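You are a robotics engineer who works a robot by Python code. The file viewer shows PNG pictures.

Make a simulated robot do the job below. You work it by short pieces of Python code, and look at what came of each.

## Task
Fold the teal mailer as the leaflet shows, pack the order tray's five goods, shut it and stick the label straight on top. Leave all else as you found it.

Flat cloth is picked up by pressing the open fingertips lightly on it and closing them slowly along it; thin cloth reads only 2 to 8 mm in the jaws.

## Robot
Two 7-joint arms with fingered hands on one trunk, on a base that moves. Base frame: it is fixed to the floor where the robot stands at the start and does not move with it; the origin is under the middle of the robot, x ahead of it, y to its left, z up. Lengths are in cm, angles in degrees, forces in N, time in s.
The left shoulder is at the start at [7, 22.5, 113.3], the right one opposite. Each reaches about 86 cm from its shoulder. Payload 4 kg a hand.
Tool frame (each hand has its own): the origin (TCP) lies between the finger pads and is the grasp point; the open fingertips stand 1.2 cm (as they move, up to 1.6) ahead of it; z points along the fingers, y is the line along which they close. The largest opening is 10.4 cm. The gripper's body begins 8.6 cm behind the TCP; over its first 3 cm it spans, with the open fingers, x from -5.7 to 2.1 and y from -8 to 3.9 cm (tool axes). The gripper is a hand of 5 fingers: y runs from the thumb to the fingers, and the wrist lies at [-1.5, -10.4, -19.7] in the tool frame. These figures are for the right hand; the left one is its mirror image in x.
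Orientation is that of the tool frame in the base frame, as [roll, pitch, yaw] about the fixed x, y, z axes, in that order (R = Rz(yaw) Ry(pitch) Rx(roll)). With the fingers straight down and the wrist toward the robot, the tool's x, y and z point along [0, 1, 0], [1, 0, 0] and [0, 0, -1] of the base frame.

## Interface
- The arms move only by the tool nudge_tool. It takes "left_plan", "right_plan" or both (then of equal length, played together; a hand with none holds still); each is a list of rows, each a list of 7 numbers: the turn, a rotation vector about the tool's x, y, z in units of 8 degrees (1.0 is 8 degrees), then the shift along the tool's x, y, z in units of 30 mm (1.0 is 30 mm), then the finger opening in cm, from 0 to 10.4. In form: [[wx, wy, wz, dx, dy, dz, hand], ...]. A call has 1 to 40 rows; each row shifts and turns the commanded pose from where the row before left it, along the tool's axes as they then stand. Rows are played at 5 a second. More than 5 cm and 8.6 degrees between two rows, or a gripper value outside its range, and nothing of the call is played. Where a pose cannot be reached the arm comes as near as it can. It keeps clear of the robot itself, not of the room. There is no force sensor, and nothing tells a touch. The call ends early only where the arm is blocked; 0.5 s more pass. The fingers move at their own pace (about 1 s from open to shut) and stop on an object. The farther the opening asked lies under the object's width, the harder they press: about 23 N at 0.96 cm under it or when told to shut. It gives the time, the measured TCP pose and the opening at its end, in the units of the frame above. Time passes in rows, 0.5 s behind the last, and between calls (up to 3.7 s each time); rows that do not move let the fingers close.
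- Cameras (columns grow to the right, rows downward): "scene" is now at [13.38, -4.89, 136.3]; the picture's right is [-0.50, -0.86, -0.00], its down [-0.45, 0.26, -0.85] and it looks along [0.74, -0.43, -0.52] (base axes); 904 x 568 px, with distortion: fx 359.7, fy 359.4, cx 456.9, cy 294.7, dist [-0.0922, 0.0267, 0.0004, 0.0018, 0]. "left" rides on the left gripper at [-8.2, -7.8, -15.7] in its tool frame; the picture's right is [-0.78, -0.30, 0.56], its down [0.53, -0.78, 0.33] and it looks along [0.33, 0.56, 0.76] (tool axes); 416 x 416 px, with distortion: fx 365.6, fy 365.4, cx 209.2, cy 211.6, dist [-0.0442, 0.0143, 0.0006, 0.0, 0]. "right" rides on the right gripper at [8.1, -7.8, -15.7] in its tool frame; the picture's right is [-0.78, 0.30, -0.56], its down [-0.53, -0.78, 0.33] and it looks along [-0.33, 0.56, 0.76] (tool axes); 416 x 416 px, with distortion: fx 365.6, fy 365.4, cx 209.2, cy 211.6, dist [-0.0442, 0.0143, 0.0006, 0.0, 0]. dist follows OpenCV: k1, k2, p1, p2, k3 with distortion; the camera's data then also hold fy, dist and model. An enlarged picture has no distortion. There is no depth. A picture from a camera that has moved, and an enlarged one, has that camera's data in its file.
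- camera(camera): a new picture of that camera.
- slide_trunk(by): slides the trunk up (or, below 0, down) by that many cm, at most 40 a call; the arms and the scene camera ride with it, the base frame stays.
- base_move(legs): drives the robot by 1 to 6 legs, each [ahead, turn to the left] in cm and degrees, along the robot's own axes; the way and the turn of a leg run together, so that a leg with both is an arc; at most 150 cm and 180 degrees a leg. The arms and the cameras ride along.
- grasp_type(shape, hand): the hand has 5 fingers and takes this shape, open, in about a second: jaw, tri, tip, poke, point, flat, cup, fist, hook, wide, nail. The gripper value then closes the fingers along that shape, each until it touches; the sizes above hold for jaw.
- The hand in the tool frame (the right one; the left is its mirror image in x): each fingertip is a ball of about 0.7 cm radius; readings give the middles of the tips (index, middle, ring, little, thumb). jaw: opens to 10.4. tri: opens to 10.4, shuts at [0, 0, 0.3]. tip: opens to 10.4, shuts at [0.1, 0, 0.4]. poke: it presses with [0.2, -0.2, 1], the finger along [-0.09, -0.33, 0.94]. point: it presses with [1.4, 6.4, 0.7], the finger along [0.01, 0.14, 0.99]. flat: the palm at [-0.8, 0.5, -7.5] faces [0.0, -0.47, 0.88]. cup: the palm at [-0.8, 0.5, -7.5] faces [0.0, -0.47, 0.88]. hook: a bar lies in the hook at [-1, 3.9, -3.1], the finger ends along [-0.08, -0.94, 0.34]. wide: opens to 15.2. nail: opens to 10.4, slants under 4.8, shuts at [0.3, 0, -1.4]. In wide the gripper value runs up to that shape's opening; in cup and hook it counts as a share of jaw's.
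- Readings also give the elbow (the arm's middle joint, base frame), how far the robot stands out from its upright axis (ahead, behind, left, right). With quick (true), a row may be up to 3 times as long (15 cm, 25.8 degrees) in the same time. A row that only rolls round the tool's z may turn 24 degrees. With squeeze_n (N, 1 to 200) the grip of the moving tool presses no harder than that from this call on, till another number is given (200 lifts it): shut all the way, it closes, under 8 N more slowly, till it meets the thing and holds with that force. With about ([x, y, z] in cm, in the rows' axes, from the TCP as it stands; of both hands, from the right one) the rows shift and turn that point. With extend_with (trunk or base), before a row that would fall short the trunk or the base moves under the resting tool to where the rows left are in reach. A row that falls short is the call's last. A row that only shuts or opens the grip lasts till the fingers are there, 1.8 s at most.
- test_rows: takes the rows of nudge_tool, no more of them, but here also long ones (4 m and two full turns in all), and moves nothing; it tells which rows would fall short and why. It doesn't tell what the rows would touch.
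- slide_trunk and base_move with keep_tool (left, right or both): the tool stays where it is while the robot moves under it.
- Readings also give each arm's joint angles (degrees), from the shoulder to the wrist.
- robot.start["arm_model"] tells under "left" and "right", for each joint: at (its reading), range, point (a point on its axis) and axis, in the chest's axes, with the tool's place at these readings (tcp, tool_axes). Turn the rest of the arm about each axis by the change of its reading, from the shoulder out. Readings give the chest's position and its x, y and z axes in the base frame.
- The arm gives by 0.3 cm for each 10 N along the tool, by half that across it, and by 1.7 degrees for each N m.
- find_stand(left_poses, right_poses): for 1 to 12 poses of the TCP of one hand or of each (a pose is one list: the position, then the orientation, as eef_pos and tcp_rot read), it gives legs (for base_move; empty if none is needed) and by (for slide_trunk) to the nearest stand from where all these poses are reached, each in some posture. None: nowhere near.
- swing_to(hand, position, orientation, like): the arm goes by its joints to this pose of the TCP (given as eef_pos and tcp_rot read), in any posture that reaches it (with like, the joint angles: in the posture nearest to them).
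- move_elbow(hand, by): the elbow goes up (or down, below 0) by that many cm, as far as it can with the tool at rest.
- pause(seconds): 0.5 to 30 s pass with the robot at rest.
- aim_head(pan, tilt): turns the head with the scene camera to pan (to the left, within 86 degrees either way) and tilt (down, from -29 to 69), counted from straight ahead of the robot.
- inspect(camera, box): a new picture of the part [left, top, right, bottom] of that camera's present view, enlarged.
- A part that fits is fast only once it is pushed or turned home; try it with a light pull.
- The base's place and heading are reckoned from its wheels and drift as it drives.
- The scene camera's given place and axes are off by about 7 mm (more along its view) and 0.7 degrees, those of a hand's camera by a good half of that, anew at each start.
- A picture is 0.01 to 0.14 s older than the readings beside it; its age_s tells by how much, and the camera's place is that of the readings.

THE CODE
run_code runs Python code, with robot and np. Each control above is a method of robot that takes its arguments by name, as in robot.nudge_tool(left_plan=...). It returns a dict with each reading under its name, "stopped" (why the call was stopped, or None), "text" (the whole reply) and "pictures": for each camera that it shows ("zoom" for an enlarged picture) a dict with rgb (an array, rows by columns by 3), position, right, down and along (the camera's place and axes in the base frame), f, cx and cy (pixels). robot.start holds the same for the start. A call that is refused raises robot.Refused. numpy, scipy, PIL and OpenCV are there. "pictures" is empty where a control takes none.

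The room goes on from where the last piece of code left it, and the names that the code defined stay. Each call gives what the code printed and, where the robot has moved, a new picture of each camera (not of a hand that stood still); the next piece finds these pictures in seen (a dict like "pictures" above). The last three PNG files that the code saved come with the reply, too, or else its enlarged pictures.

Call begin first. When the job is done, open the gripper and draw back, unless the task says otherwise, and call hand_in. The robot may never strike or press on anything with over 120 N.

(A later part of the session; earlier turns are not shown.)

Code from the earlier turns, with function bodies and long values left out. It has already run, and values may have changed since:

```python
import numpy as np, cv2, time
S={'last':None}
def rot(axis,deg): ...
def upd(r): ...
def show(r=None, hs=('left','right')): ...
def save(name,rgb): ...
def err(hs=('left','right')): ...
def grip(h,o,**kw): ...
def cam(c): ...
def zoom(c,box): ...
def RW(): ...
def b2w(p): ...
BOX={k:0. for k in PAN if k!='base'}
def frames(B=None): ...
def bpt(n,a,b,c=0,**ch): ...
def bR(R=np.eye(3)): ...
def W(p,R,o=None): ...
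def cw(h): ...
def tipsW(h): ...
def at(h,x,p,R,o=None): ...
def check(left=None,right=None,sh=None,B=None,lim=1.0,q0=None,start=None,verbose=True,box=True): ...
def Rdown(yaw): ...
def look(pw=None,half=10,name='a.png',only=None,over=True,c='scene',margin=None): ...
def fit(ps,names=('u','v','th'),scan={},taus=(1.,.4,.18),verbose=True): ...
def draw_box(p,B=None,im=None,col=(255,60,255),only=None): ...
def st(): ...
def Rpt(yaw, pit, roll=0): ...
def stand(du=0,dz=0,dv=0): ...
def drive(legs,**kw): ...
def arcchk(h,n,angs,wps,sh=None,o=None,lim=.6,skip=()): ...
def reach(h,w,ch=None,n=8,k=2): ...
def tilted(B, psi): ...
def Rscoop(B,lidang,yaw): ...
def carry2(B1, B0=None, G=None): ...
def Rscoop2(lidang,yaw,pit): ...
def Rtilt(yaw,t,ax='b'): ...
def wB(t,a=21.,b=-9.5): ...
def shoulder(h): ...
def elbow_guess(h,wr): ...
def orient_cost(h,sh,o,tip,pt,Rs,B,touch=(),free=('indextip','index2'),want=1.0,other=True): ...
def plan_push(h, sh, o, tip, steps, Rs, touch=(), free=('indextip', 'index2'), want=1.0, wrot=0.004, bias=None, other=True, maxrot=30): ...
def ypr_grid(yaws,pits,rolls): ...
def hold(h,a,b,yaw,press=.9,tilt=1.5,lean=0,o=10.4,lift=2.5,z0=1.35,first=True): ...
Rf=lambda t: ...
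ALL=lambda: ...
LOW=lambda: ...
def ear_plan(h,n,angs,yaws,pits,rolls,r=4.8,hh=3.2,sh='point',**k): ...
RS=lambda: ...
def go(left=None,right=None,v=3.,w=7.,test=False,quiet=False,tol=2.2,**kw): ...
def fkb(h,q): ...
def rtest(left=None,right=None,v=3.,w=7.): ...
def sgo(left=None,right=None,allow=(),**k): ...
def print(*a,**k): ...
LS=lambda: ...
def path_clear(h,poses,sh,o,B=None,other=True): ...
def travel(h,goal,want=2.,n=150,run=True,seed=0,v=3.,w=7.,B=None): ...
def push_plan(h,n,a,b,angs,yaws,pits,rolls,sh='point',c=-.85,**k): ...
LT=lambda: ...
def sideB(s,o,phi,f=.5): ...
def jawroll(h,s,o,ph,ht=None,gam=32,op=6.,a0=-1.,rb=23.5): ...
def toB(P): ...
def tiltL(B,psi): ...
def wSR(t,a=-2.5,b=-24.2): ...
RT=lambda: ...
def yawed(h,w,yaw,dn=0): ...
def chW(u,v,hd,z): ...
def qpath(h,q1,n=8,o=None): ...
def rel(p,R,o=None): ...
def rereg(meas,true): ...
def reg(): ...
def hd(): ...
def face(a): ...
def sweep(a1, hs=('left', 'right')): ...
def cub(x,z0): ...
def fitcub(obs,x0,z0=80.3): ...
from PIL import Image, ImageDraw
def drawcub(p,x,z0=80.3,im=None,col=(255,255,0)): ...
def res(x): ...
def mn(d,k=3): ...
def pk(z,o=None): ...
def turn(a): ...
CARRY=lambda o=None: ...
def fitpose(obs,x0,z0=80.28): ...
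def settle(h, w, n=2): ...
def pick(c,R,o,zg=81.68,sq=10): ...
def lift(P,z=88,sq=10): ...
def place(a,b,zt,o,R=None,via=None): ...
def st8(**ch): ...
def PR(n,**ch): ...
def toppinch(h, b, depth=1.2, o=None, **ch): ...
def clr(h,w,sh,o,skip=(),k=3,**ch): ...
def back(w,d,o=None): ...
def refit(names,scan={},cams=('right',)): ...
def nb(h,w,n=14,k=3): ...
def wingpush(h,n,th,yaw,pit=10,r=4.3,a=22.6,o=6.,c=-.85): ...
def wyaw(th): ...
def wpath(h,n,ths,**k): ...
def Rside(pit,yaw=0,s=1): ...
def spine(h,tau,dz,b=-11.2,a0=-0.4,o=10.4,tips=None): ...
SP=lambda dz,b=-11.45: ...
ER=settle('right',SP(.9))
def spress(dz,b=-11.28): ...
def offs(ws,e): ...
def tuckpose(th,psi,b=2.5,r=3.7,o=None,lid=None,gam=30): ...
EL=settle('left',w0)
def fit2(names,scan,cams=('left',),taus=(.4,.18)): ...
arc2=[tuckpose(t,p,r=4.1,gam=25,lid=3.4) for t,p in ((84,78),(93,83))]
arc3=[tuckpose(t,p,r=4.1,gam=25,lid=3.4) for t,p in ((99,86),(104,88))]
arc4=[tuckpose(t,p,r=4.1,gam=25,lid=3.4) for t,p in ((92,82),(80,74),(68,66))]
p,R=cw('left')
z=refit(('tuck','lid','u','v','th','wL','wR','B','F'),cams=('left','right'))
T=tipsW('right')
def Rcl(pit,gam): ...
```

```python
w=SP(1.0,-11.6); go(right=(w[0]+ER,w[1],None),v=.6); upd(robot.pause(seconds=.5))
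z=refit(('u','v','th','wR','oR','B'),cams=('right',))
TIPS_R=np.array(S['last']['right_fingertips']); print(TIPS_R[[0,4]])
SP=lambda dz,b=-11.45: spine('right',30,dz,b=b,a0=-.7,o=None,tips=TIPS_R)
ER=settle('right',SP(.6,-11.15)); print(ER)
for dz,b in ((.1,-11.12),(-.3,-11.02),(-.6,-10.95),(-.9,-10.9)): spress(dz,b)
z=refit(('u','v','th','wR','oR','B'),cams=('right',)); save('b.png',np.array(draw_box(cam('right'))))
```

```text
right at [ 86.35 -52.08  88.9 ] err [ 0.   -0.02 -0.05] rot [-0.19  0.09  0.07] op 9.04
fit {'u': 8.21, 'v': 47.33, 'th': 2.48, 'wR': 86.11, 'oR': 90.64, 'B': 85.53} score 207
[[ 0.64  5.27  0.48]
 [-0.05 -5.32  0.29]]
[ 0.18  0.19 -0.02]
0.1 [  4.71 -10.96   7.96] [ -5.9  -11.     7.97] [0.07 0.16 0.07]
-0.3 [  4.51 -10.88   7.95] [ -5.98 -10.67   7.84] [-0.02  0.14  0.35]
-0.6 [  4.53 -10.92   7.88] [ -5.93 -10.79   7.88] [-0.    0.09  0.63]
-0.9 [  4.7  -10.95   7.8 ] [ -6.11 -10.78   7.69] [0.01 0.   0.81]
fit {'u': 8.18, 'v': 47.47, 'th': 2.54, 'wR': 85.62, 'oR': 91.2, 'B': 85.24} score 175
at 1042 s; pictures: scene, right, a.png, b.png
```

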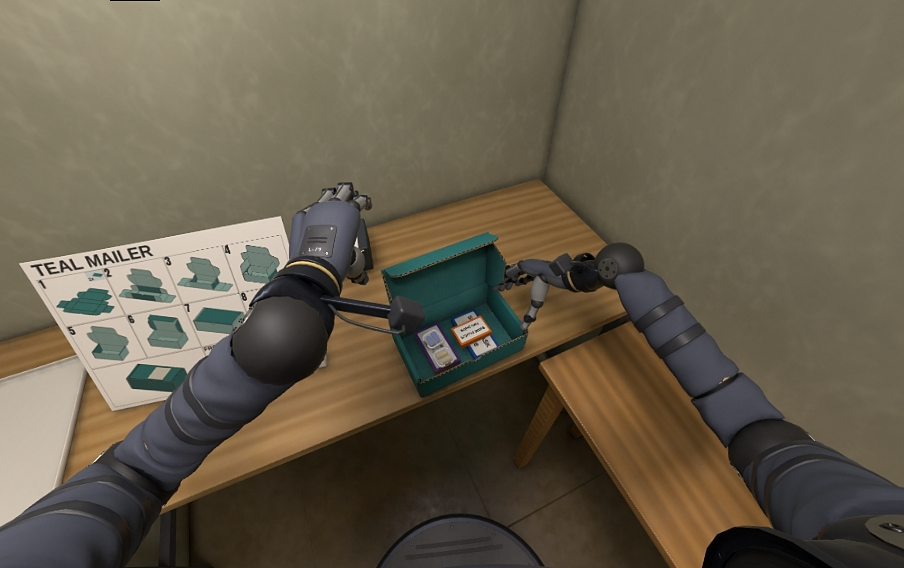

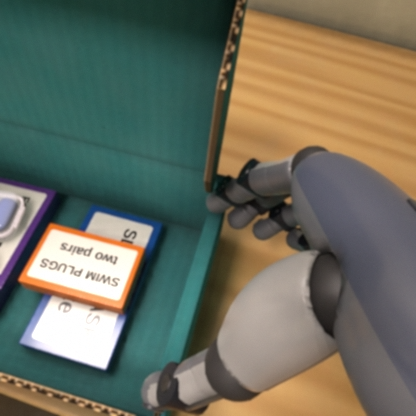

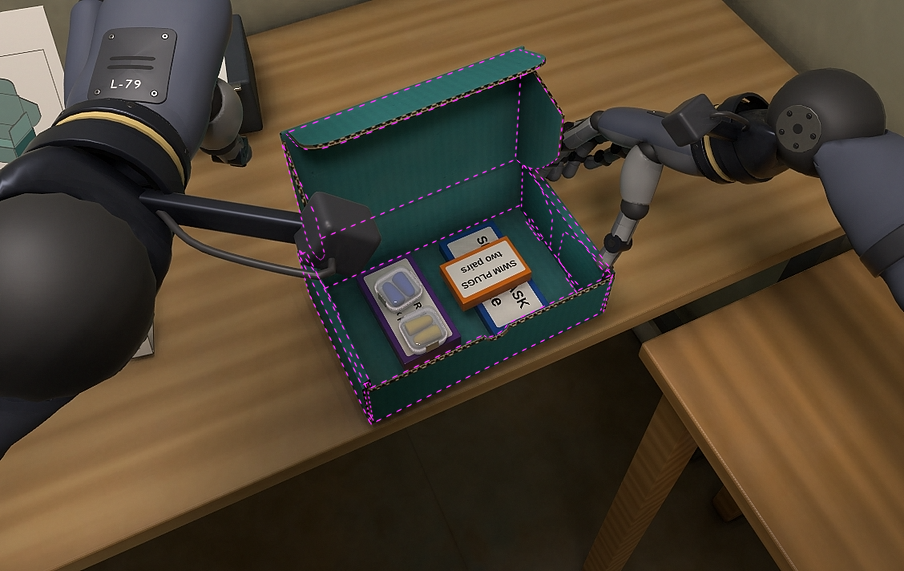

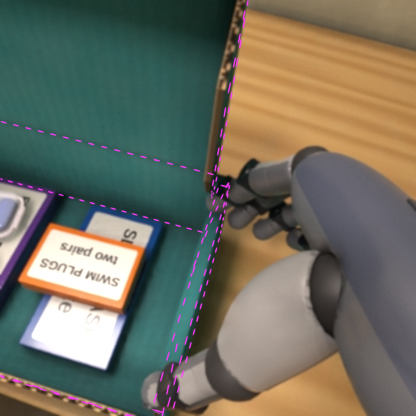

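```python
w=SP(.7,-11.2); go(right=(w[0]+ER,w[1],None),v=.6,quiet=True)
z=refit(('u','v','th','wR','oR'),cams=('right',))
ER=settle('right',SP(.6,-11.35)); print(ER)
for dz,b in ((.1,-11.38),(-.25,-11.33),(-.55,-11.28)): spress(dz,b)
z=refit(('u','v','th','wR','oR','B'),cams=('right',)); T=tipsW('right'); print(toB(T[0]).round(2),toB(T[4]).round(2))
def lidang(phi): return phi+90-BOX['B']
BT=-4.5
def close1(phi,pit=80,o=8.5,s=3.2,gam=14,c=-.85):
    return at('left',(-1.1,o/2+.7,.4),bpt('lid',27.11-s,BT+1.1,c,lid=lidang(phi)),Rcl(pit,gam),o)
def close2(phi,th,o=5.3,r=3.7,gam=14,c=-.85,ct=-.9):
    P=bpt('tuck',27.11+r,BT,ct,lid=lidang(phi),tuck=th); Rl,tl=frames(st8(lid=lidang(phi)))['lid']
    best=None
    for pit in np.arange(110,30,-.25):
        R=Rcl(pit,gam); f=P+R@np.array([1.1,o+1.46,.1]); d=(Rl.T@(f-tl))
        if best is None or abs(d[2]-c)<best[0]: best=(abs(d[2]-c),pit,27.11-d[0])
    return at('left',(0,-(o/2+.76),.3),P,Rcl(best[1],gam),o),best[1:]
for phi in (-12,0,20,40,56):
    w=close1(phi); print(phi,clr('left',w,'jaw',8.5,lid=lidang(max(phi,-2)),k=3),nb('left',w,n=8,k=2))
for phi,th in ((56,62),(56,80),(56,103),(64,103),(70,100)):
    w,b=close2(phi,th); print(phi,th,np.round(b,1),clr('left',w,'jaw',5.3,lid=lidang(phi),tuck=th,k=4),nb('left',w,n=8,k=2), toB(bpt('tuck',33.18,0,lid=lidang(phi),tuck=th)))
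print(toB(bpt('F',-13.73,4)))
```

```text
fit {'u': 8.37, 'v': 47.51, 'th': 2.98, 'wR': 86.79, 'oR': 90.06} score 195
[ 0.27  0.   -0.14]
0.1 [  4.65 -11.46   8.17] [ -5.86 -11.36   8.03] [0.1  0.02 0.14]
-0.25 [  4.71 -11.34   7.82] [ -5.95 -11.13   7.72] [0.14 0.1  0.14]
-0.55 [  4.57 -11.43   7.83] [ -6.08 -11.27   7.89] [ 0.03 -0.05  0.47]
fit {'u': 8.39, 'v': 47.51, 'th': 3.02, 'wR': 85.97, 'oR': 90.98, 'B': 84.95} score 210
[  4.55 -11.43   7.83] [ -6.1  -11.26   7.89]
-12 [(-0.2, 'lid', 'index1'), (-0.2, 'tuck', 'index1'), (4.8, 'wR', 'index1')] [(98, [26, -19, -35, 91, -34, -87, 58]), (128, [97, -1, -120, 91, 48, -75, 136])]
0 [(-0.9, 'tuck', 'little1'), (-0.7, 'lid', 'little2'), (4.5, 'wR', 'indextip')] [(98, [25, -19, -38, 93, -35, -89, 59]), (130, [100, -4, -122, 93, 51, -76, 140])]
20 [(-0.4, 'lid', 'index1'), (-0.4, 'tuck', 'index1'), (4.6, 'wR', 'indextip')] [(97, [21, -19, -43, 97, -37, -92, 62]), (131, [102, -7, -123, 97, 52, -78, 145])]
40 [(0.0, 'lid', 'ringtip'), (0.5, 'tuck', 'thumb2'), (4.6, 'wR', 'indextip')] [(96, [17, -19, -47, 98, -40, -92, 64]), (130, [101, -11, -124, 98, 52, -81, 150])]
56 [(0.0, 'lid', 'ringtip'), (0.6, 'tuck', 'thumbtip'), (4.6, 'wR', 'indextip')] [(95, [13, -19, -49, 98, -43, -91, 66]), (98, [31, -7, -65, 98, -22, -103, 86])]
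56 62 [89.2  3.3] [(0.1, 'lid', 'middletip'), (0.1, 'tuck', 'thumbtip'), (4.6, 'wR', 'indextip'), (5.8, 'F', 'thumbtip')] [(96, [19, -19, -43, 98, -30, -96, 61]), (96, [19, -19, -43, 98, -30, -96, 61])] [-8.83  0.   11.58]
56 80 [82.2  3.8] [(0.1, 'lid', 'ringtip'), (0.1, 'tuck', 'thumbtip'), (4.7, 'F', 'thumbtip'), (4.8, 'wR', 'indextip')] [(96, [15, -19, -45, 98, -39, -90, 63]), (130, [101, -11, -127, 98, 53, -76, 152])] [-7.72 -0.   10.11]
56 103 [78.5  4.9] [(0.0, 'lid', 'ringtip'), (0.1, 'tuck', 'thumbtip'), (3.9, 'F', 'thumbtip'), (4.9, 'wR', 'indextip')] [(95, [13, -19, -44, 96, -43, -86, 65]), (128, [97, -11, -127, 96, 49, -81, 152])] [-5.74  0.    8.84]
64 103 [70.   4.8] [(-0.0, 'lid', 'ringtip'), (0.1, 'tuck', 'thumbtip'), (1.9, 'F', 'thumbtip'), (5.1, 'wR', 'indextip')] [(95, [8, -19, -47, 94, -56, -79, 71]), (125, [92, -16, -130, 94, 44, -90, 156])] [-5.89  0.    6.98]
70 100 [63.5  4.6] [(-0.0, 'lid', 'ringtip'), (0.1, 'tuck', 'thumbtip'), (0.5, 'F', 'thumbtip'), (5.3, 'wR', 'indextip')] [(95, [4, -19, -49, 90, -66, -75, 77]), (122, [87, -19, -131, 90, 39, -98, 157])] [-6.14 -0.    5.62]
[-7.14  3.98  6.84]
at 1047 s; pictures: scene, right, a.png
```

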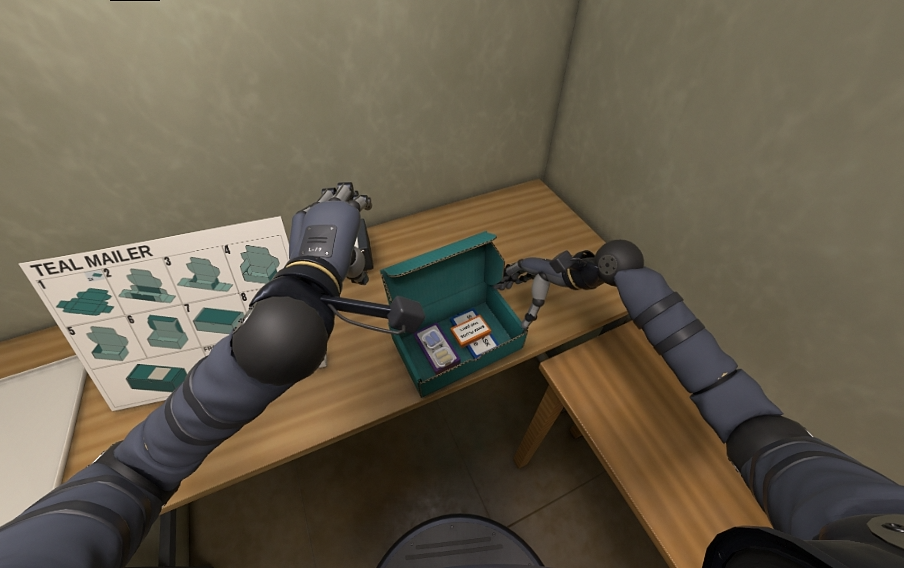

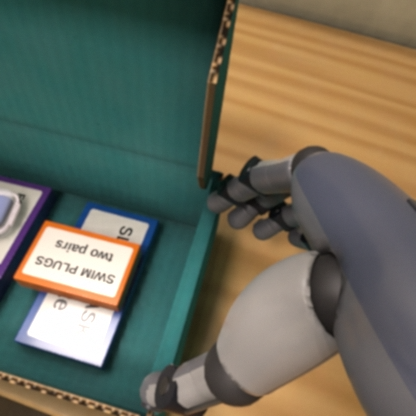

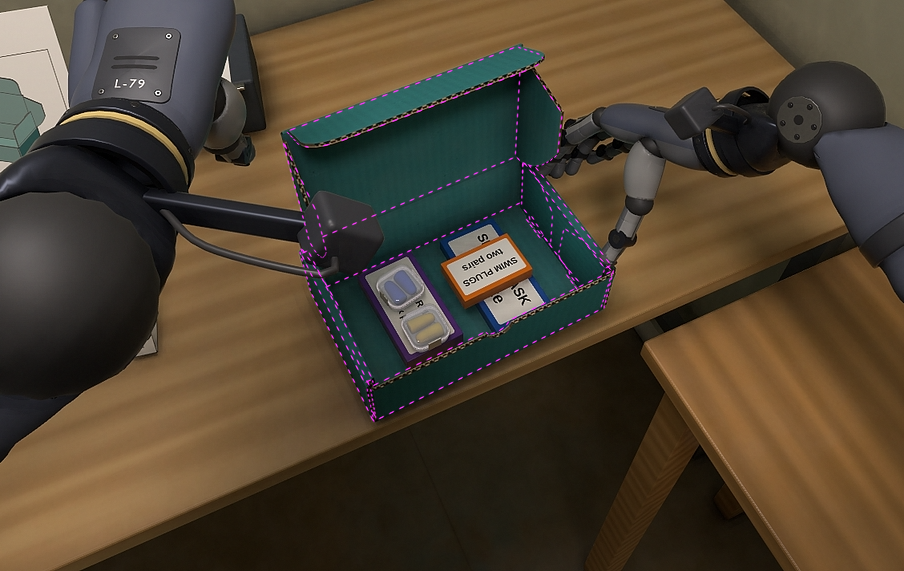

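```python
def c1(phi): return close1(phi,pit=np.interp(phi,[0,40],[86,82]),s=np.interp(phi,[5,40],[2.0,3.2]))
w0=c1(-12); print(clr('left',w0,'jaw',8.5))
wp=[W([14,53,111],Rpt(-12,70),8.5),W(b2w(w0[0])+[0,1,9],RW().T@w0[1],8.5),w0]
allp=[c1(f) for f in (-4,4,12,20,28,36,44,50,56)]
print({k:v for k,v in check(left=wp,lim=4,verbose=False)['left'].items() if v[0]<5})
print({k:v for k,v in check(left=wp+allp,lim=4,verbose=False,box=False)['left'].items() if v[0]<8}); 
if rtest(left=wp):
    sgo(left=wp,v=2.5); show(hs=('left',)); rtest(left=allp)
```

```text
[(-0.3, 'tuck', 'thumb0'), (0.8, 'lid', 'index1'), (5.0, 'wR', 'index2')]
{'lid': (0.8, 'index1', 13), 'tuck': (-0.3, 'thumb0', 13), 'other': (4.1, 'camera/camera', 13)}
{'other': (1.6, 'camera/camera', 20)}
 chk left n 14 ikerr 0.0 margin 3 {'lid': (0.8, 'index1', 13), 'tuck': (-0.3, 'thumb0', 13)}
  left at [ 90.54 -42.92  98.08] err [-0.25 -0.29  0.04] rot [ 0.07  0.12 -0.41] op 8.79
t 1049.9 stopped: None base [34.16, -28.0, -7.9] chest [34.26, -28.16, 125.14]
  left [90.54, -42.92, 98.08] [176.1, 13.9, 103.7] open 8.79 jaw q [48.9, -0.8, -57.1, 90.5, 2.7, -98.0, 82.3] elb [69.4, -12.27, 104.06]
at 1050 s; pictures: scene, left
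```

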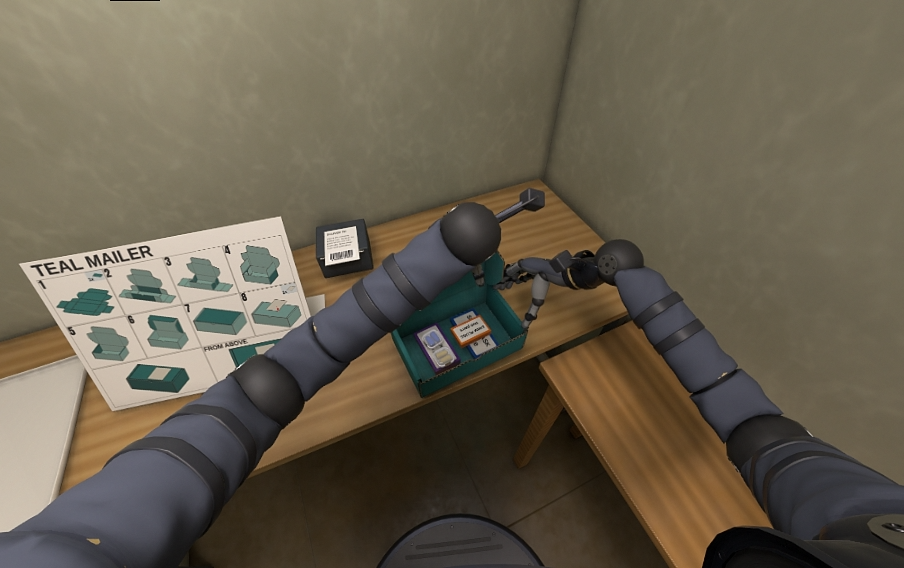

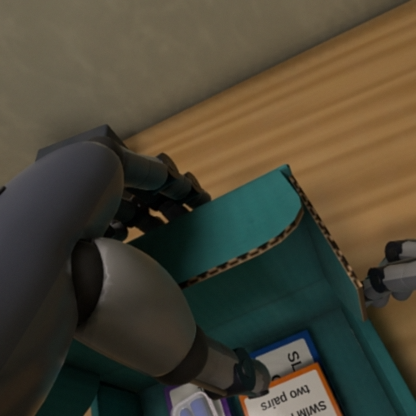

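```python
BT=-4.0; GAM=19
def c1(phi): return close1(phi,pit=np.interp(phi,[0,40],[86,82]),s=np.interp(phi,[5,40],[2.0,3.0]),gam=GAM)
allp=[c1(f) for f in (-10,-4,4,12,20,28,36,44,50,56)]
print({k:v for k,v in check(left=allp,lim=4,verbose=False,box=False)['left'].items() if v[0]<8})
go(left=allp[:5],v=.7,w=3)
z=refit(('lid','B','wR','tuck'),{'lid':(10,34,2)},cams=('right','left')); save('b.png',np.array(draw_box(cam('right')))); err(); T=tipsW('right'); print(toB(T[0]).round(2),toB(T[4]).round(2))
```

```text
{'other': (2.9, 'camera/camera', 7)}
  left at [ 84.68 -43.68  97.67] err [-0.07 -0.02  0.07] rot [ 0.02 -0.09 -0.25] op 8.79
fit {'lid': 26.19, 'B': 85.09, 'wR': 86.26, 'tuck': 65.61} score 123
  left at [ 84.68 -43.68  97.67] err [-0.07 -0.02  0.07] rot [ 0.02 -0.09 -0.25] op 8.79
  right at [ 86.28 -51.35  87.88] err [-0.3  -0.08  0.59] rot [-0.26  0.55  0.38] op 9.01
[  4.43 -11.45   7.69] [ -6.1  -11.42   7.74]
at 1053 s; pictures: scene, left, a.png, b.png
```

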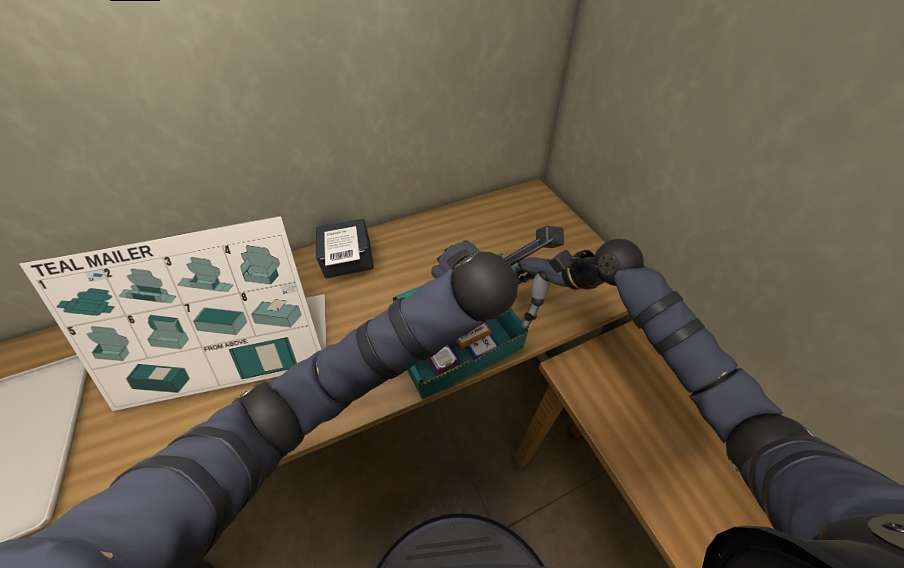

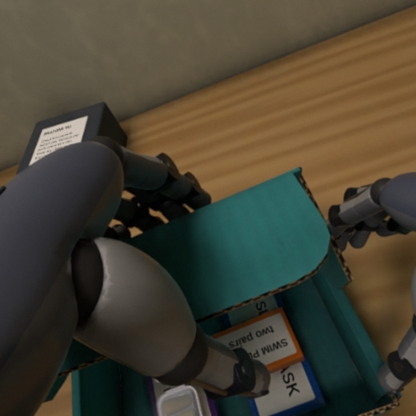

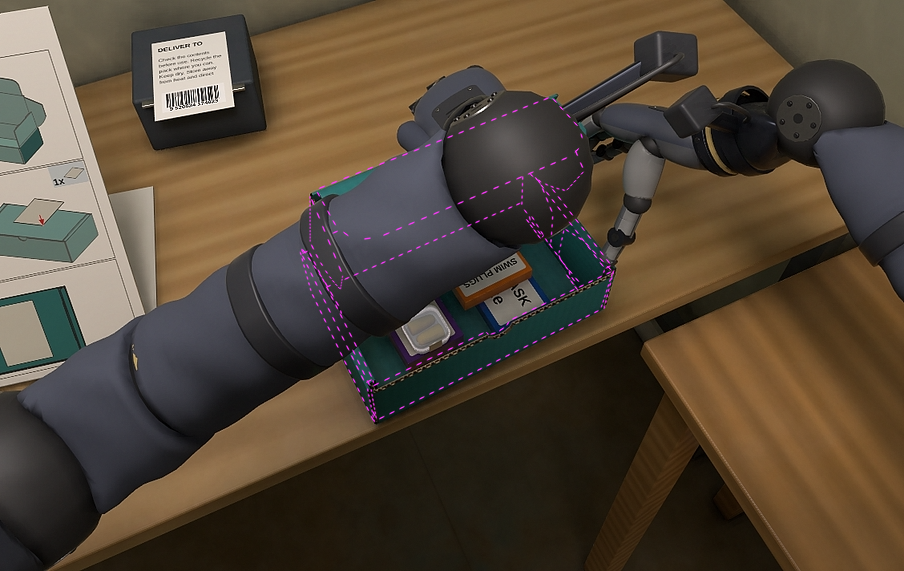

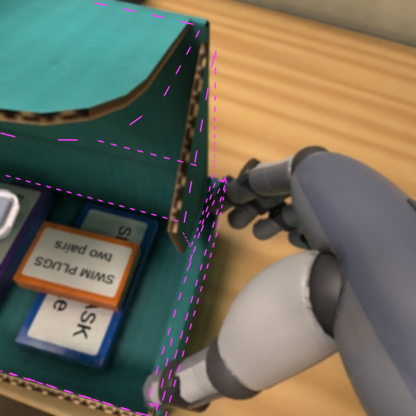

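```python
go(left=allp[5:8],v=.7,w=3)
BOX.update(lid=49,tuck=63,wR=88)
def fith(names,scan,taus=(1.,.4,.18)):
    pr=cam('right'); pl=cam('left'); z=look(pw=ALL(),name='a.png',over=False,margin=14); fit([pr,pl],names,scan=scan,taus=taus)
    up=lambda p: np.array(Image.fromarray(np.array(draw_box(p))).resize((624,624),Image.BICUBIC))
    save('b.png',np.hstack([up(pl),up(pr)])); save('a.png',np.array(draw_box(z))); return pl,pr,z
fith(('lid','tuck','wR','u','v','th'),{'lid':(36,56,2),'tuck':(55,75,3)}); err(); T=tipsW('right'); print(toB(T[0]).round(2),toB(T[4]).round(2))
```

```text
left at [ 81.36 -44.82  95.01] err [ 0.1  -0.22  0.08] rot [ 0.31 -0.02 -0.16] op 8.82
fit {'lid': 46.8, 'tuck': 70.04, 'wR': 87.74, 'u': 8.24, 'v': 47.6, 'th': 4.22} score 88
  left at [ 81.36 -44.82  95.01] err [ 0.1  -0.22  0.08] rot [ 0.31 -0.02 -0.16] op 8.82
  right at [ 86.29 -51.36  87.88] err [-0.29 -0.09  0.59] rot [-0.26  0.55  0.38] op 9.0
[  4.39 -11.62   7.77] [ -6.19 -11.39   7.74]
at 1055 s; pictures: scene, left, b.png, a.png
```

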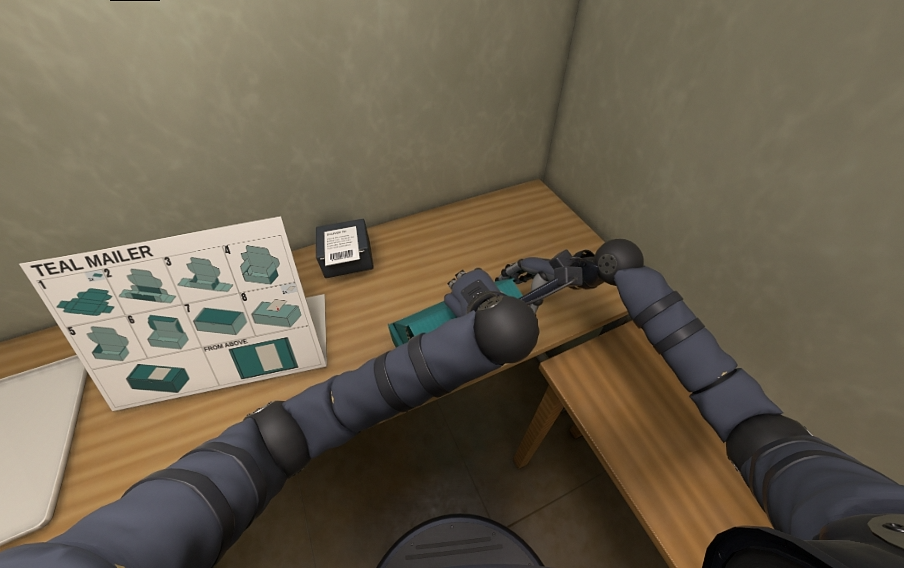

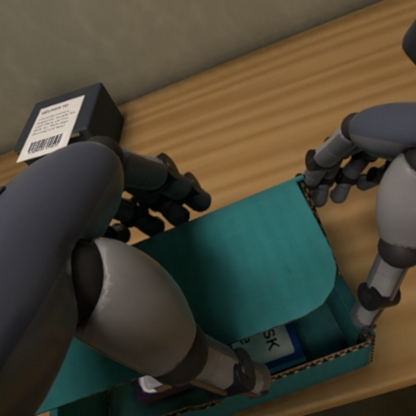

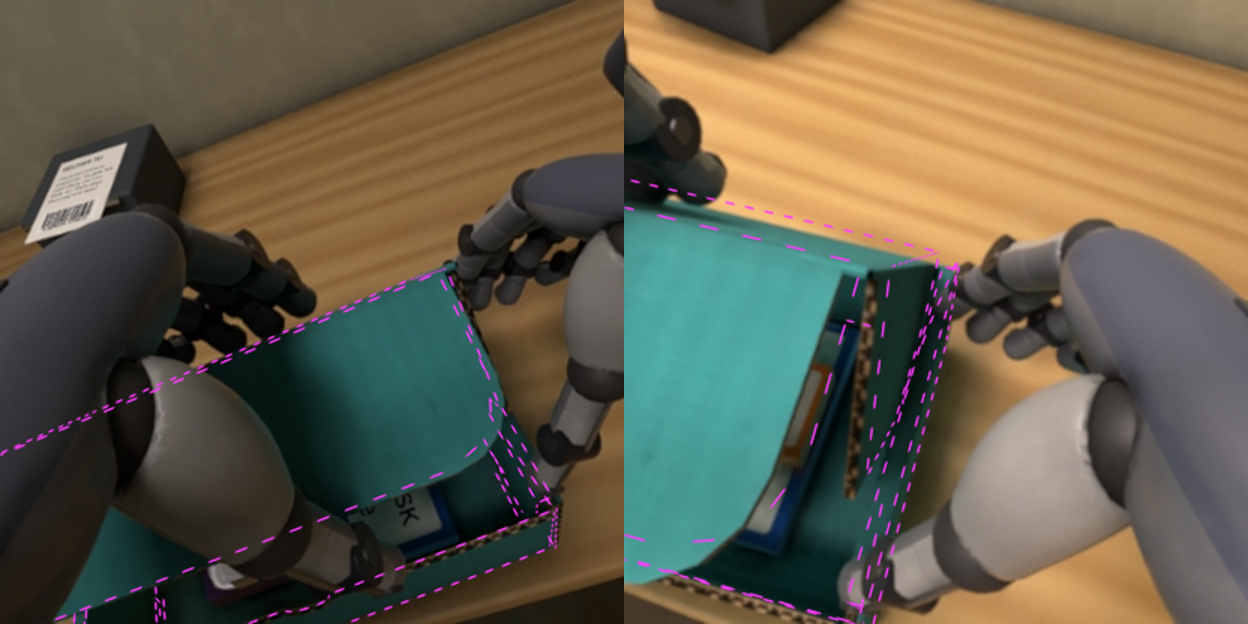

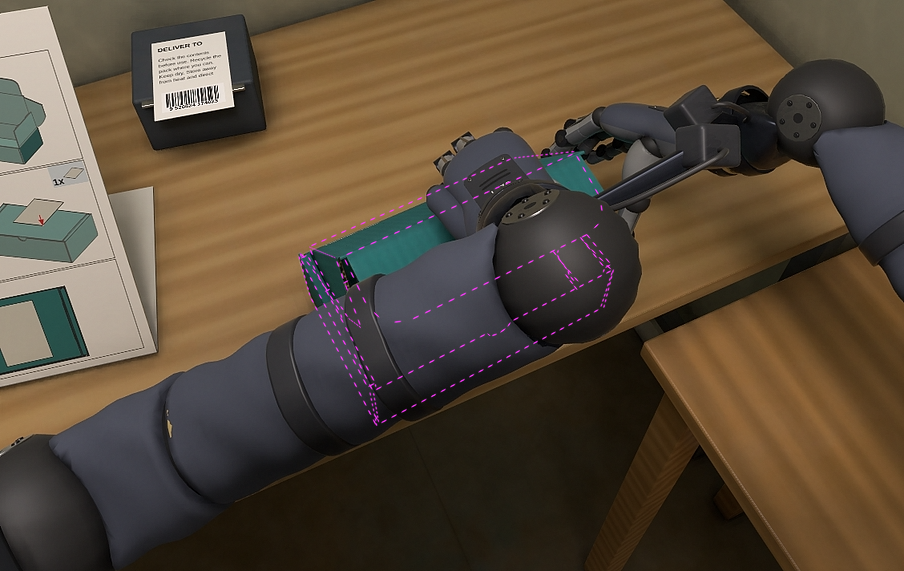

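```python
BOX.update(u=8.39,v=47.51,th=3.02,B=89,lid=43,tuck=63,wR=89)
pl=cam('left'); pr=cam('right'); z=look(pw=ALL(),name='a.png',over=False,margin=14)
fit([pl,z],('B','lid','tuck','F'),scan={'B':(85,94,1),'lid':(36,50,1),'tuck':(56,70,2)},taus=(.4,.18))
up=lambda p: np.array(Image.fromarray(np.array(draw_box(p))).resize((624,624),Image.BICUBIC))
save('b.png',np.hstack([up(pl),up(pr)])); save('a.png',np.array(draw_box(zoom('scene',[375,290,445,350]))))
T=tipsW('left'); Rt,tt=frames(BOX)['lid']; print([(Rt.T@(t-tt)).round(2) for t in T])
```

```text
fit {'B': 88.3, 'lid': 42.6, 'tuck': 66.0, 'F': 88.17} score 55
[array([24.19, -4.77, -1.08]), array([23.79, -3.13, -0.64]), array([23.69, -1.34, -0.58]), array([24.59,  0.42, -0.92]), array([29.58, -4.61,  7.46])]
at 1055 s; pictures: b.png, a.png
```

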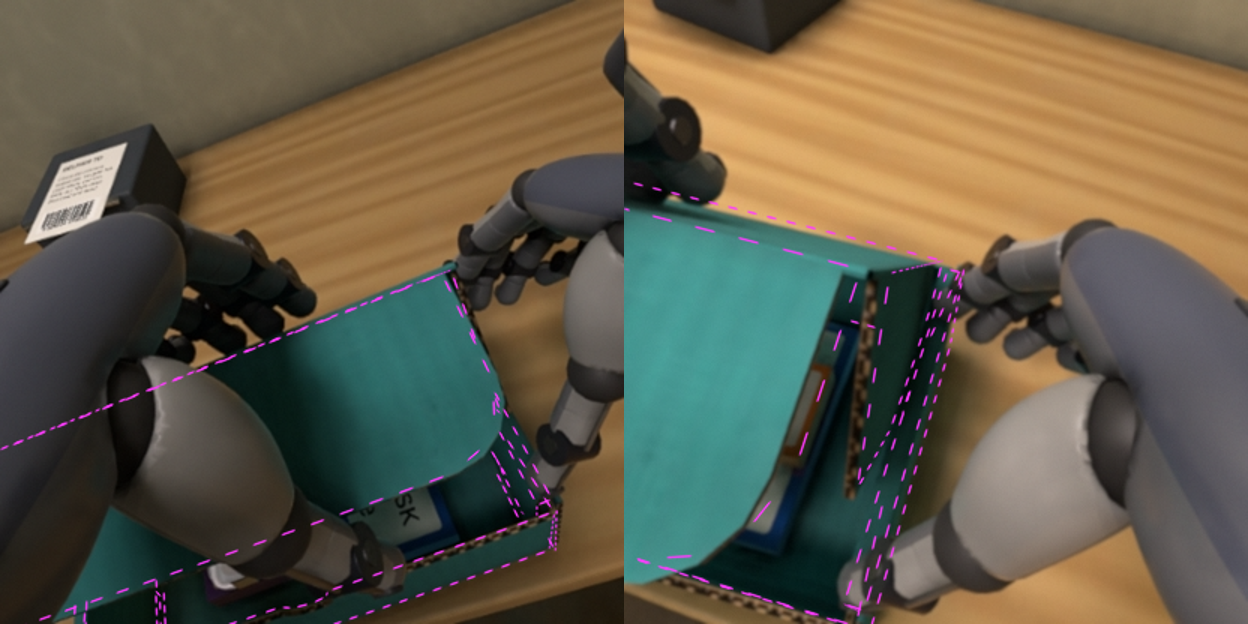

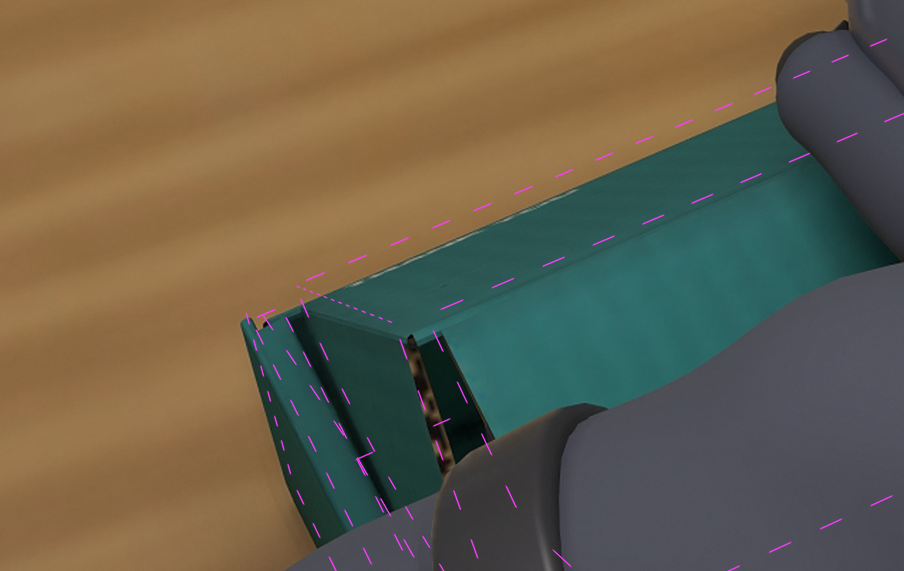

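```python
zz=zoom('scene',[375,290,445,350])
BOX.update(B=92,lid=41,tuck=64); fit([pl,zz],('B','lid','tuck'),scan={'B':(89,96,.5),'lid':(36,46,1),'tuck':(58,70,2)},taus=(.4,.18))
go(left=[c1(49),c1(54)],v=.7,w=3)
BOX.update(lid=lidang(54))
grip('left',8.5)
w2,b=close2(54,58,gam=GAM); print(b)
# shrink the opening while the finger tips keep their place on the lid
wa=close1(54,pit=b[0],o=8.5,s=b[1],gam=GAM); wb=close1(54,pit=b[0],o=6.9,s=b[1],gam=GAM); wc=close1(54,pit=b[0],o=5.3,s=b[1],gam=GAM)
print(toB(b2w(wc[0])),toB(b2w(w2[0])),clr('left',wc,'jaw',5.3,k=4))
print({k:v for k,v in check(left=[wa,wb,wc],lim=4,verbose=False,box=False)['left'].items() if v[0]<8}); rtest(left=[wa,wb,wc]); show()
```

```text
fit {'B': 89.51, 'lid': 41.16, 'tuck': 62.85} score 52
  left at [ 79.55 -45.15  93.7 ] err [ 0.06 -0.11  0.01] rot [ 0.22 -0.04 -0.16] op 8.83
left open 8.75 tips [[-0.62, 5.0, 0.39], [1.13, 4.88, 0.2], [2.69, 4.96, 0.02], [4.28, 4.95, -1.52], [-0.02, -5.08, 0.36]]
(np.float64(92.5), np.float64(3.246047198107494))
[-4.   -3.75 14.34] [-4.1  -3.93 14.41] [(-0.0, 'lid', 'ringtip'), (0.3, 'tuck', 'thumbtip'), (5.1, 'wR', 'indextip'), (6.5, 'F', 'thumbtip')]
{'other': (2.7, 'camera/camera', 3)}
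t 1056.8 stopped: None base [34.16, -28.0, -7.9] chest [34.27, -28.15, 125.14]
  left [79.56, -45.16, 93.7] [172.1, 18.8, 103.9] open 8.75 jaw q [36.5, -1.7, -69.3, 103.3, -12.5, -103.2, 94.8] elb [63.98, -12.24, 98.99]
  right [86.29, -51.35, 87.87] [-178.2, -29.8, 99.7] open 8.84 jaw q [23.4, 33.6, -24.5, 92.5, 63.5, -62.2, 10.5] elb [48.4, -70.55, 100.3]
at 1057 s; pictures: scene, left, 1336_zoom.png
```

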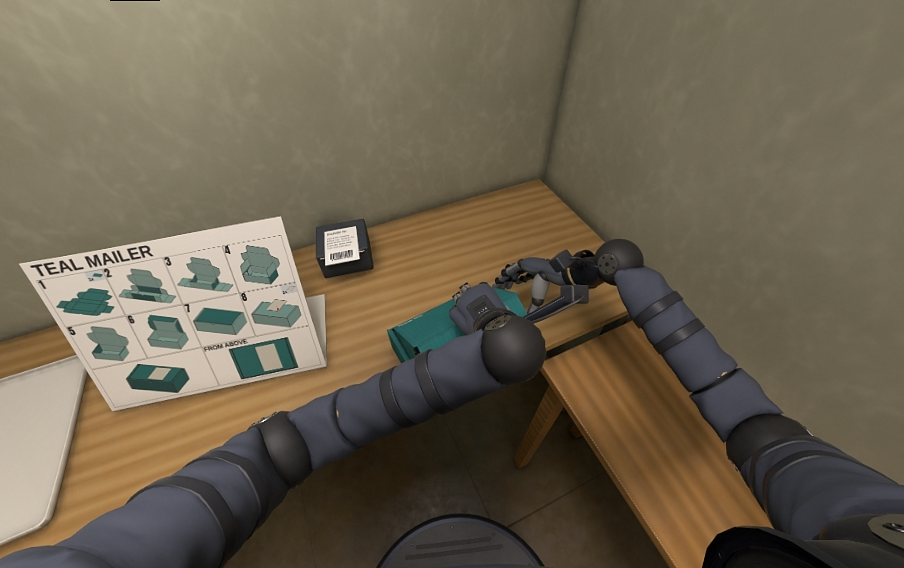

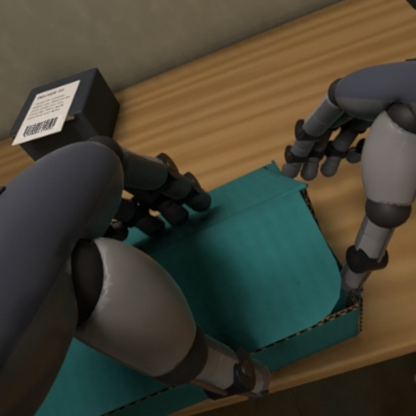

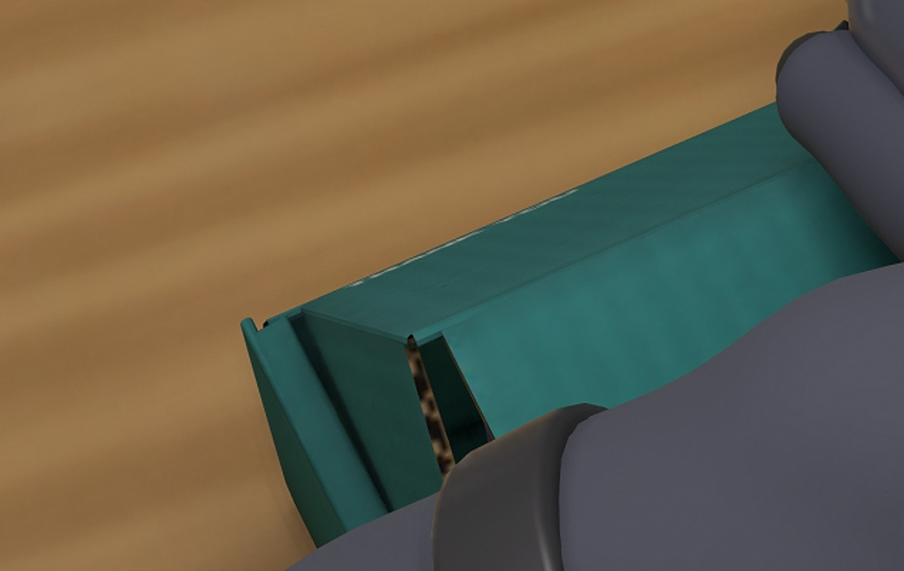

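```python
BOX.update(B=91.5); BOX.update(lid=lidang(53.5),tuck=63)
p,R=cw('right'); go(right=W(p+bR()@np.array([0,.15,-.35]),R),v=.3); T=tipsW('right'); print(toB(T[0]).round(2),toB(T[4]).round(2))
PH=53.5
w2,b=close2(PH,58,gam=GAM); print(b)
wa=close1(PH,pit=(b[0]+82)/2,o=7.4,s=b[1],gam=GAM); wb=close1(PH,pit=b[0],o=6.3,s=b[1],gam=GAM); wc=close1(PH,pit=b[0],o=5.3,s=b[1],gam=GAM)
go(left=[wa,wb,wc],v=.3,w=2); upd(robot.pause(seconds=.5))
def tipsin(n):
    T=tipsW('left'); Rt,tt=frames(BOX)[n]; return [(Rt.T@(t-tt)).round(2).tolist() for t in T]
print(tipsin('lid')[:3],tipsin('tuck')[4],S['last']['left_opening'])
pl=cam('left'); pr=cam('right'); save('b.png',np.hstack([up(pl),up(pr)])); show(hs=('left',))
```

```text
right at [ 86.48 -51.34  87.82] err [-0.06 -0.21  0.88] rot [-0.27  0.64  0.33] op 8.86
[  4.68 -11.47   7.7 ] [ -5.99 -11.3    7.82]
(np.float64(93.0), np.float64(3.246507972297426))
  left at [ 81.02 -44.5   94.55] err [-0.   -0.14  0.12] rot [-0.22  0.04 -0.02] op 7.7
[[23.47, -4.66, -1.81], [22.96, -3.02, -1.5], [22.74, -1.42, -1.37]] [31.03, -4.04, -1.53] 7.39
t 1060.1 stopped: None base [34.16, -28.0, -7.9] chest [34.33, -28.23, 125.11]
  left [81.04, -44.49, 94.54] [-177.1, 19.2, 104.1] open 7.39 jaw q [37.9, -0.1, -60.4, 103.1, 0.9, -100.8, 89.1] elb [65.1, -11.55, 99.78]
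at 1060 s; pictures: scene, left, b.png
```

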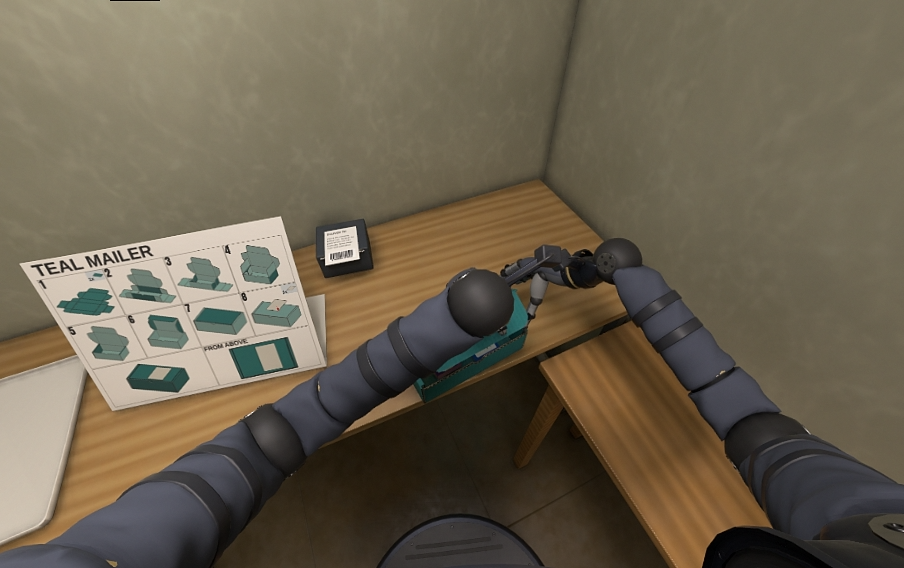

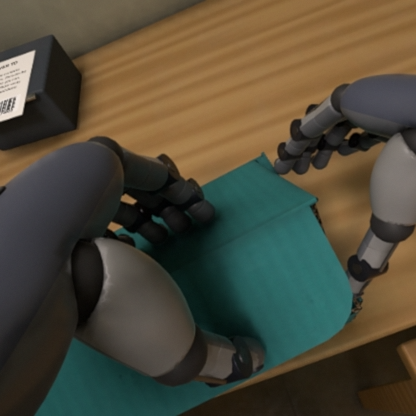

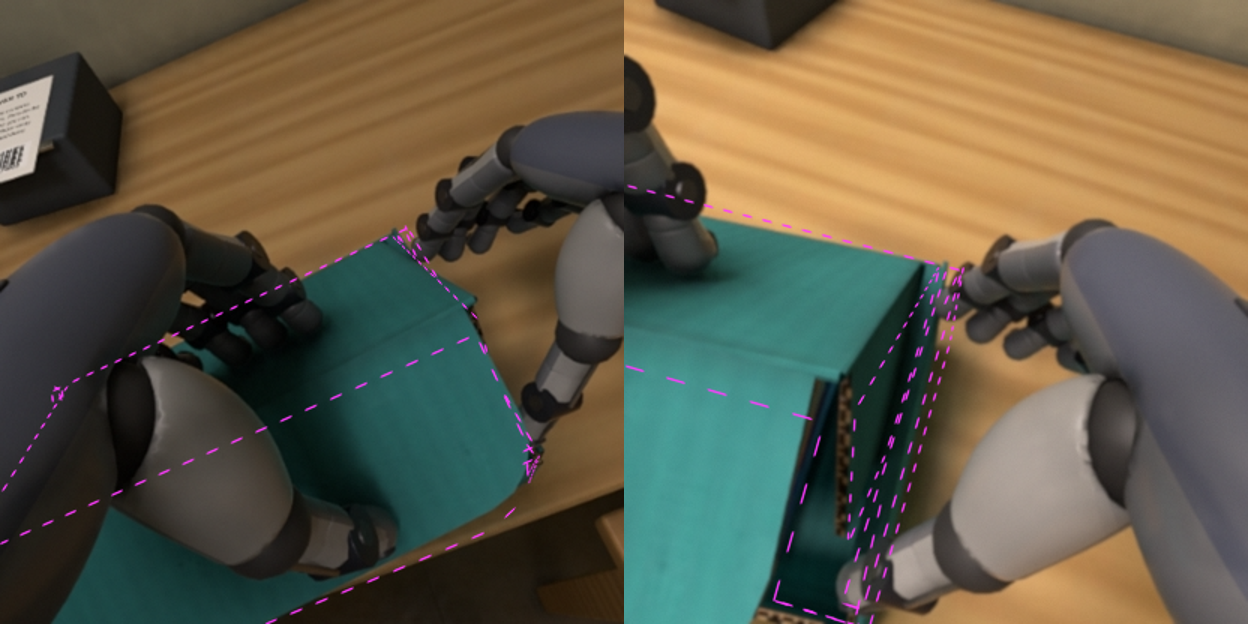

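```python
z=look(pw=ALL(),name='a.png',over=False,margin=14); pl=cam('left'); pr=cam('right')
B_before=dict(BOX)
fit([z],('u','v','th'),taus=(1.,.4,.18))
BOX.update(lid=47,tuck=66)
fit([pl,pr,z],('lid','tuck','B','u','v','th'),scan={'lid':(42,54,1),'tuck':(58,76,2),'B':(85,93,1)},taus=(.6,.3,.18))
save('b.png',np.hstack([up(pl),up(pr)])); save('a.png',np.array(draw_box(z)))
print(tipsin('lid')[:3],tipsin('tuck')[4]); T=tipsW('right'); print(toB(T[0]).round(2),toB(T[4]).round(2)); err()
save('c.png',np.array(Image.fromarray(zoom('right',[130,130,290,290])['rgb']).resize((624,624))))
```

```text
fit {'u': 7.67, 'v': 47.67, 'th': 6.64} score 53
fit {'lid': 47.32, 'tuck': 69.15, 'B': 91.58, 'u': 7.64, 'v': 47.77, 'th': 6.2} score 145
[[23.23, -4.99, -1.33], [22.63, -3.37, -1.12], [22.34, -1.77, -1.06]] [31.52, -3.91, -0.97]
[  4.71 -11.9    7.66] [ -5.79 -11.13   7.63]
  left at [ 81.04 -44.49  94.54] err [ 0.02 -0.13  0.11] rot [-0.17 -0.14  0.04] op 7.39
  right at [ 86.4  -51.21  87.79] err [-0.14 -0.08  0.85] rot [-0.4   0.79  0.33] op 8.98
at 1060 s; pictures: b.png, a.png, c.png
```

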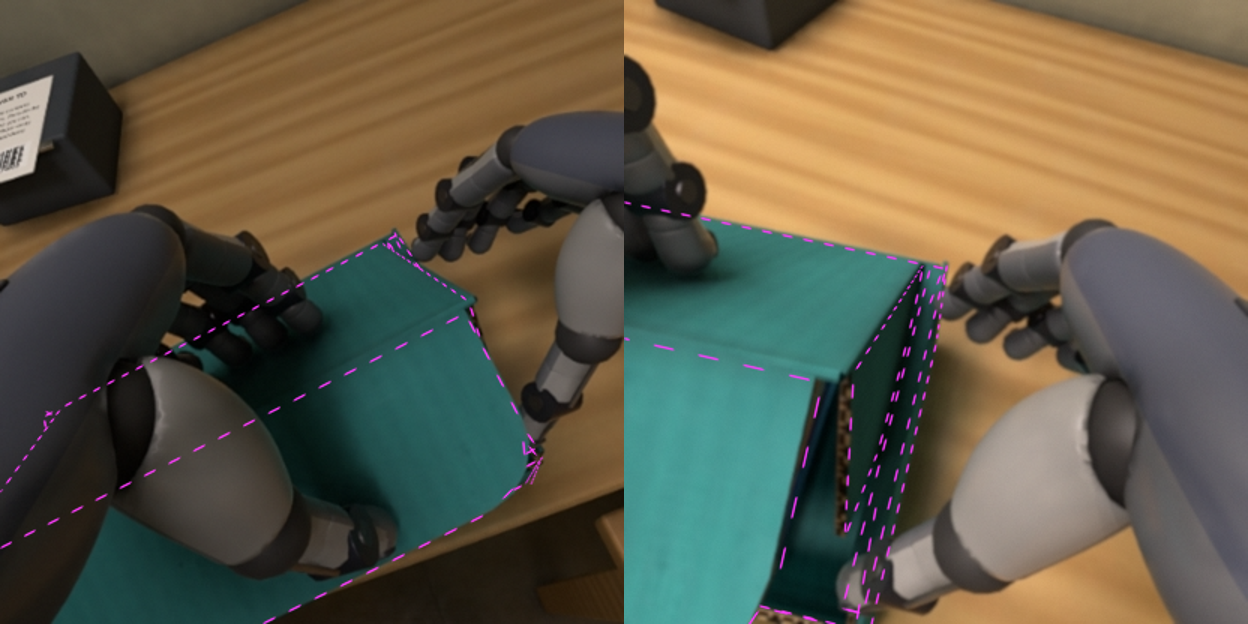

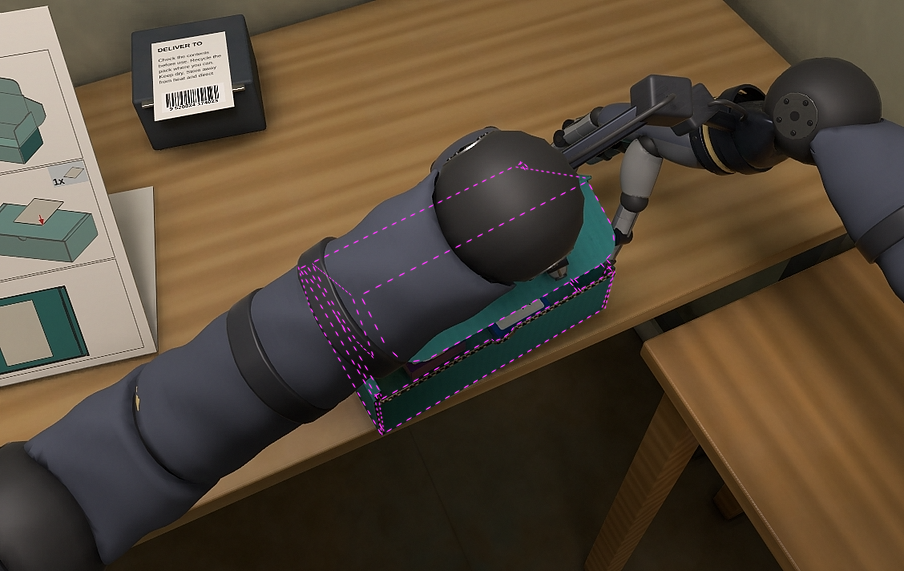

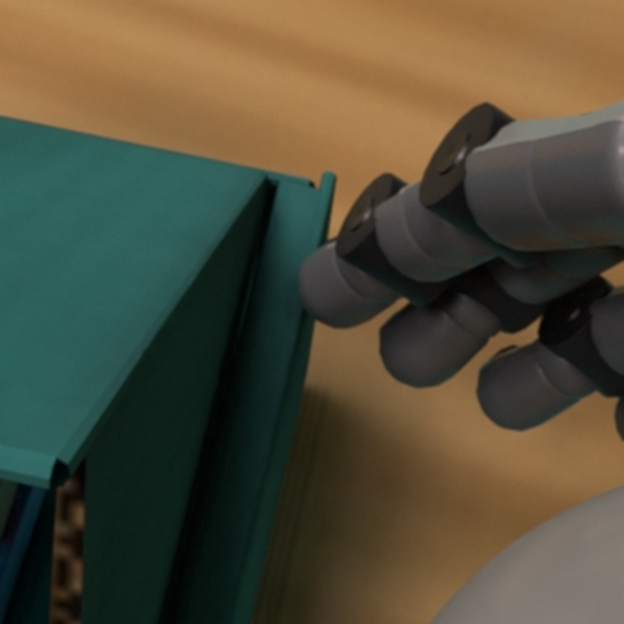

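```python
def about(h,pt,Q,d=np.zeros(3)):
    p,R=cw(h); return W(pt+Q@(p-pt)+d,Q@R)
T=tipsW('right'); pv=T[4].copy(); bb=bR()[:,1]
go(right=about('right',pv,rot([0,0,1],-2.0)),v=.3,w=1.5,quiet=True)
go(right=about('right',pv,rot(bb,8.0)),v=.4,w=2,quiet=True); T=tipsW('right'); print(toB(T[0]).round(2),toB(T[4]).round(2))
d=-12.02-toB(T[0])[1]
go(right=about('right',pv,rot([0,0,1],np.degrees(d/10.5))),v=.3,w=1.5); T=tipsW('right'); print(toB(T[0]).round(2),toB(T[4]).round(2))
z=look(pw=ALL(),name='a.png',over=False,margin=14); pl=cam('left'); pr=cam('right')
fit([pl,pr,z],('lid','tuck','B','u','v','th'),taus=(.6,.3,.18)); save('b.png',np.hstack([up(pl),up(pr)])); save('a.png',np.array(draw_box(z)))
T=tipsW('right'); print(toB(T[0]).round(2),toB(T[4]).round(2)); print(S['last']['left_opening'])
```

```text
[  4.54 -12.46   6.22] [ -5.78 -11.34   7.59]
  right at [ 86.27 -51.3   87.07] err [-0.13 -0.16  0.87] rot [-0.08  0.44 -0.13] op 9.07
[  4.47 -11.94   6.13] [ -5.84 -11.27   7.76]
fit {'lid': 48.77, 'tuck': 68.56, 'B': 91.32, 'u': 7.71, 'v': 47.67, 'th': 6.58} score 136
[  4.33 -11.86   6.13] [ -5.98 -11.12   7.76]
6.96
at 1063 s; pictures: scene, right, left, b.png, a.png
```

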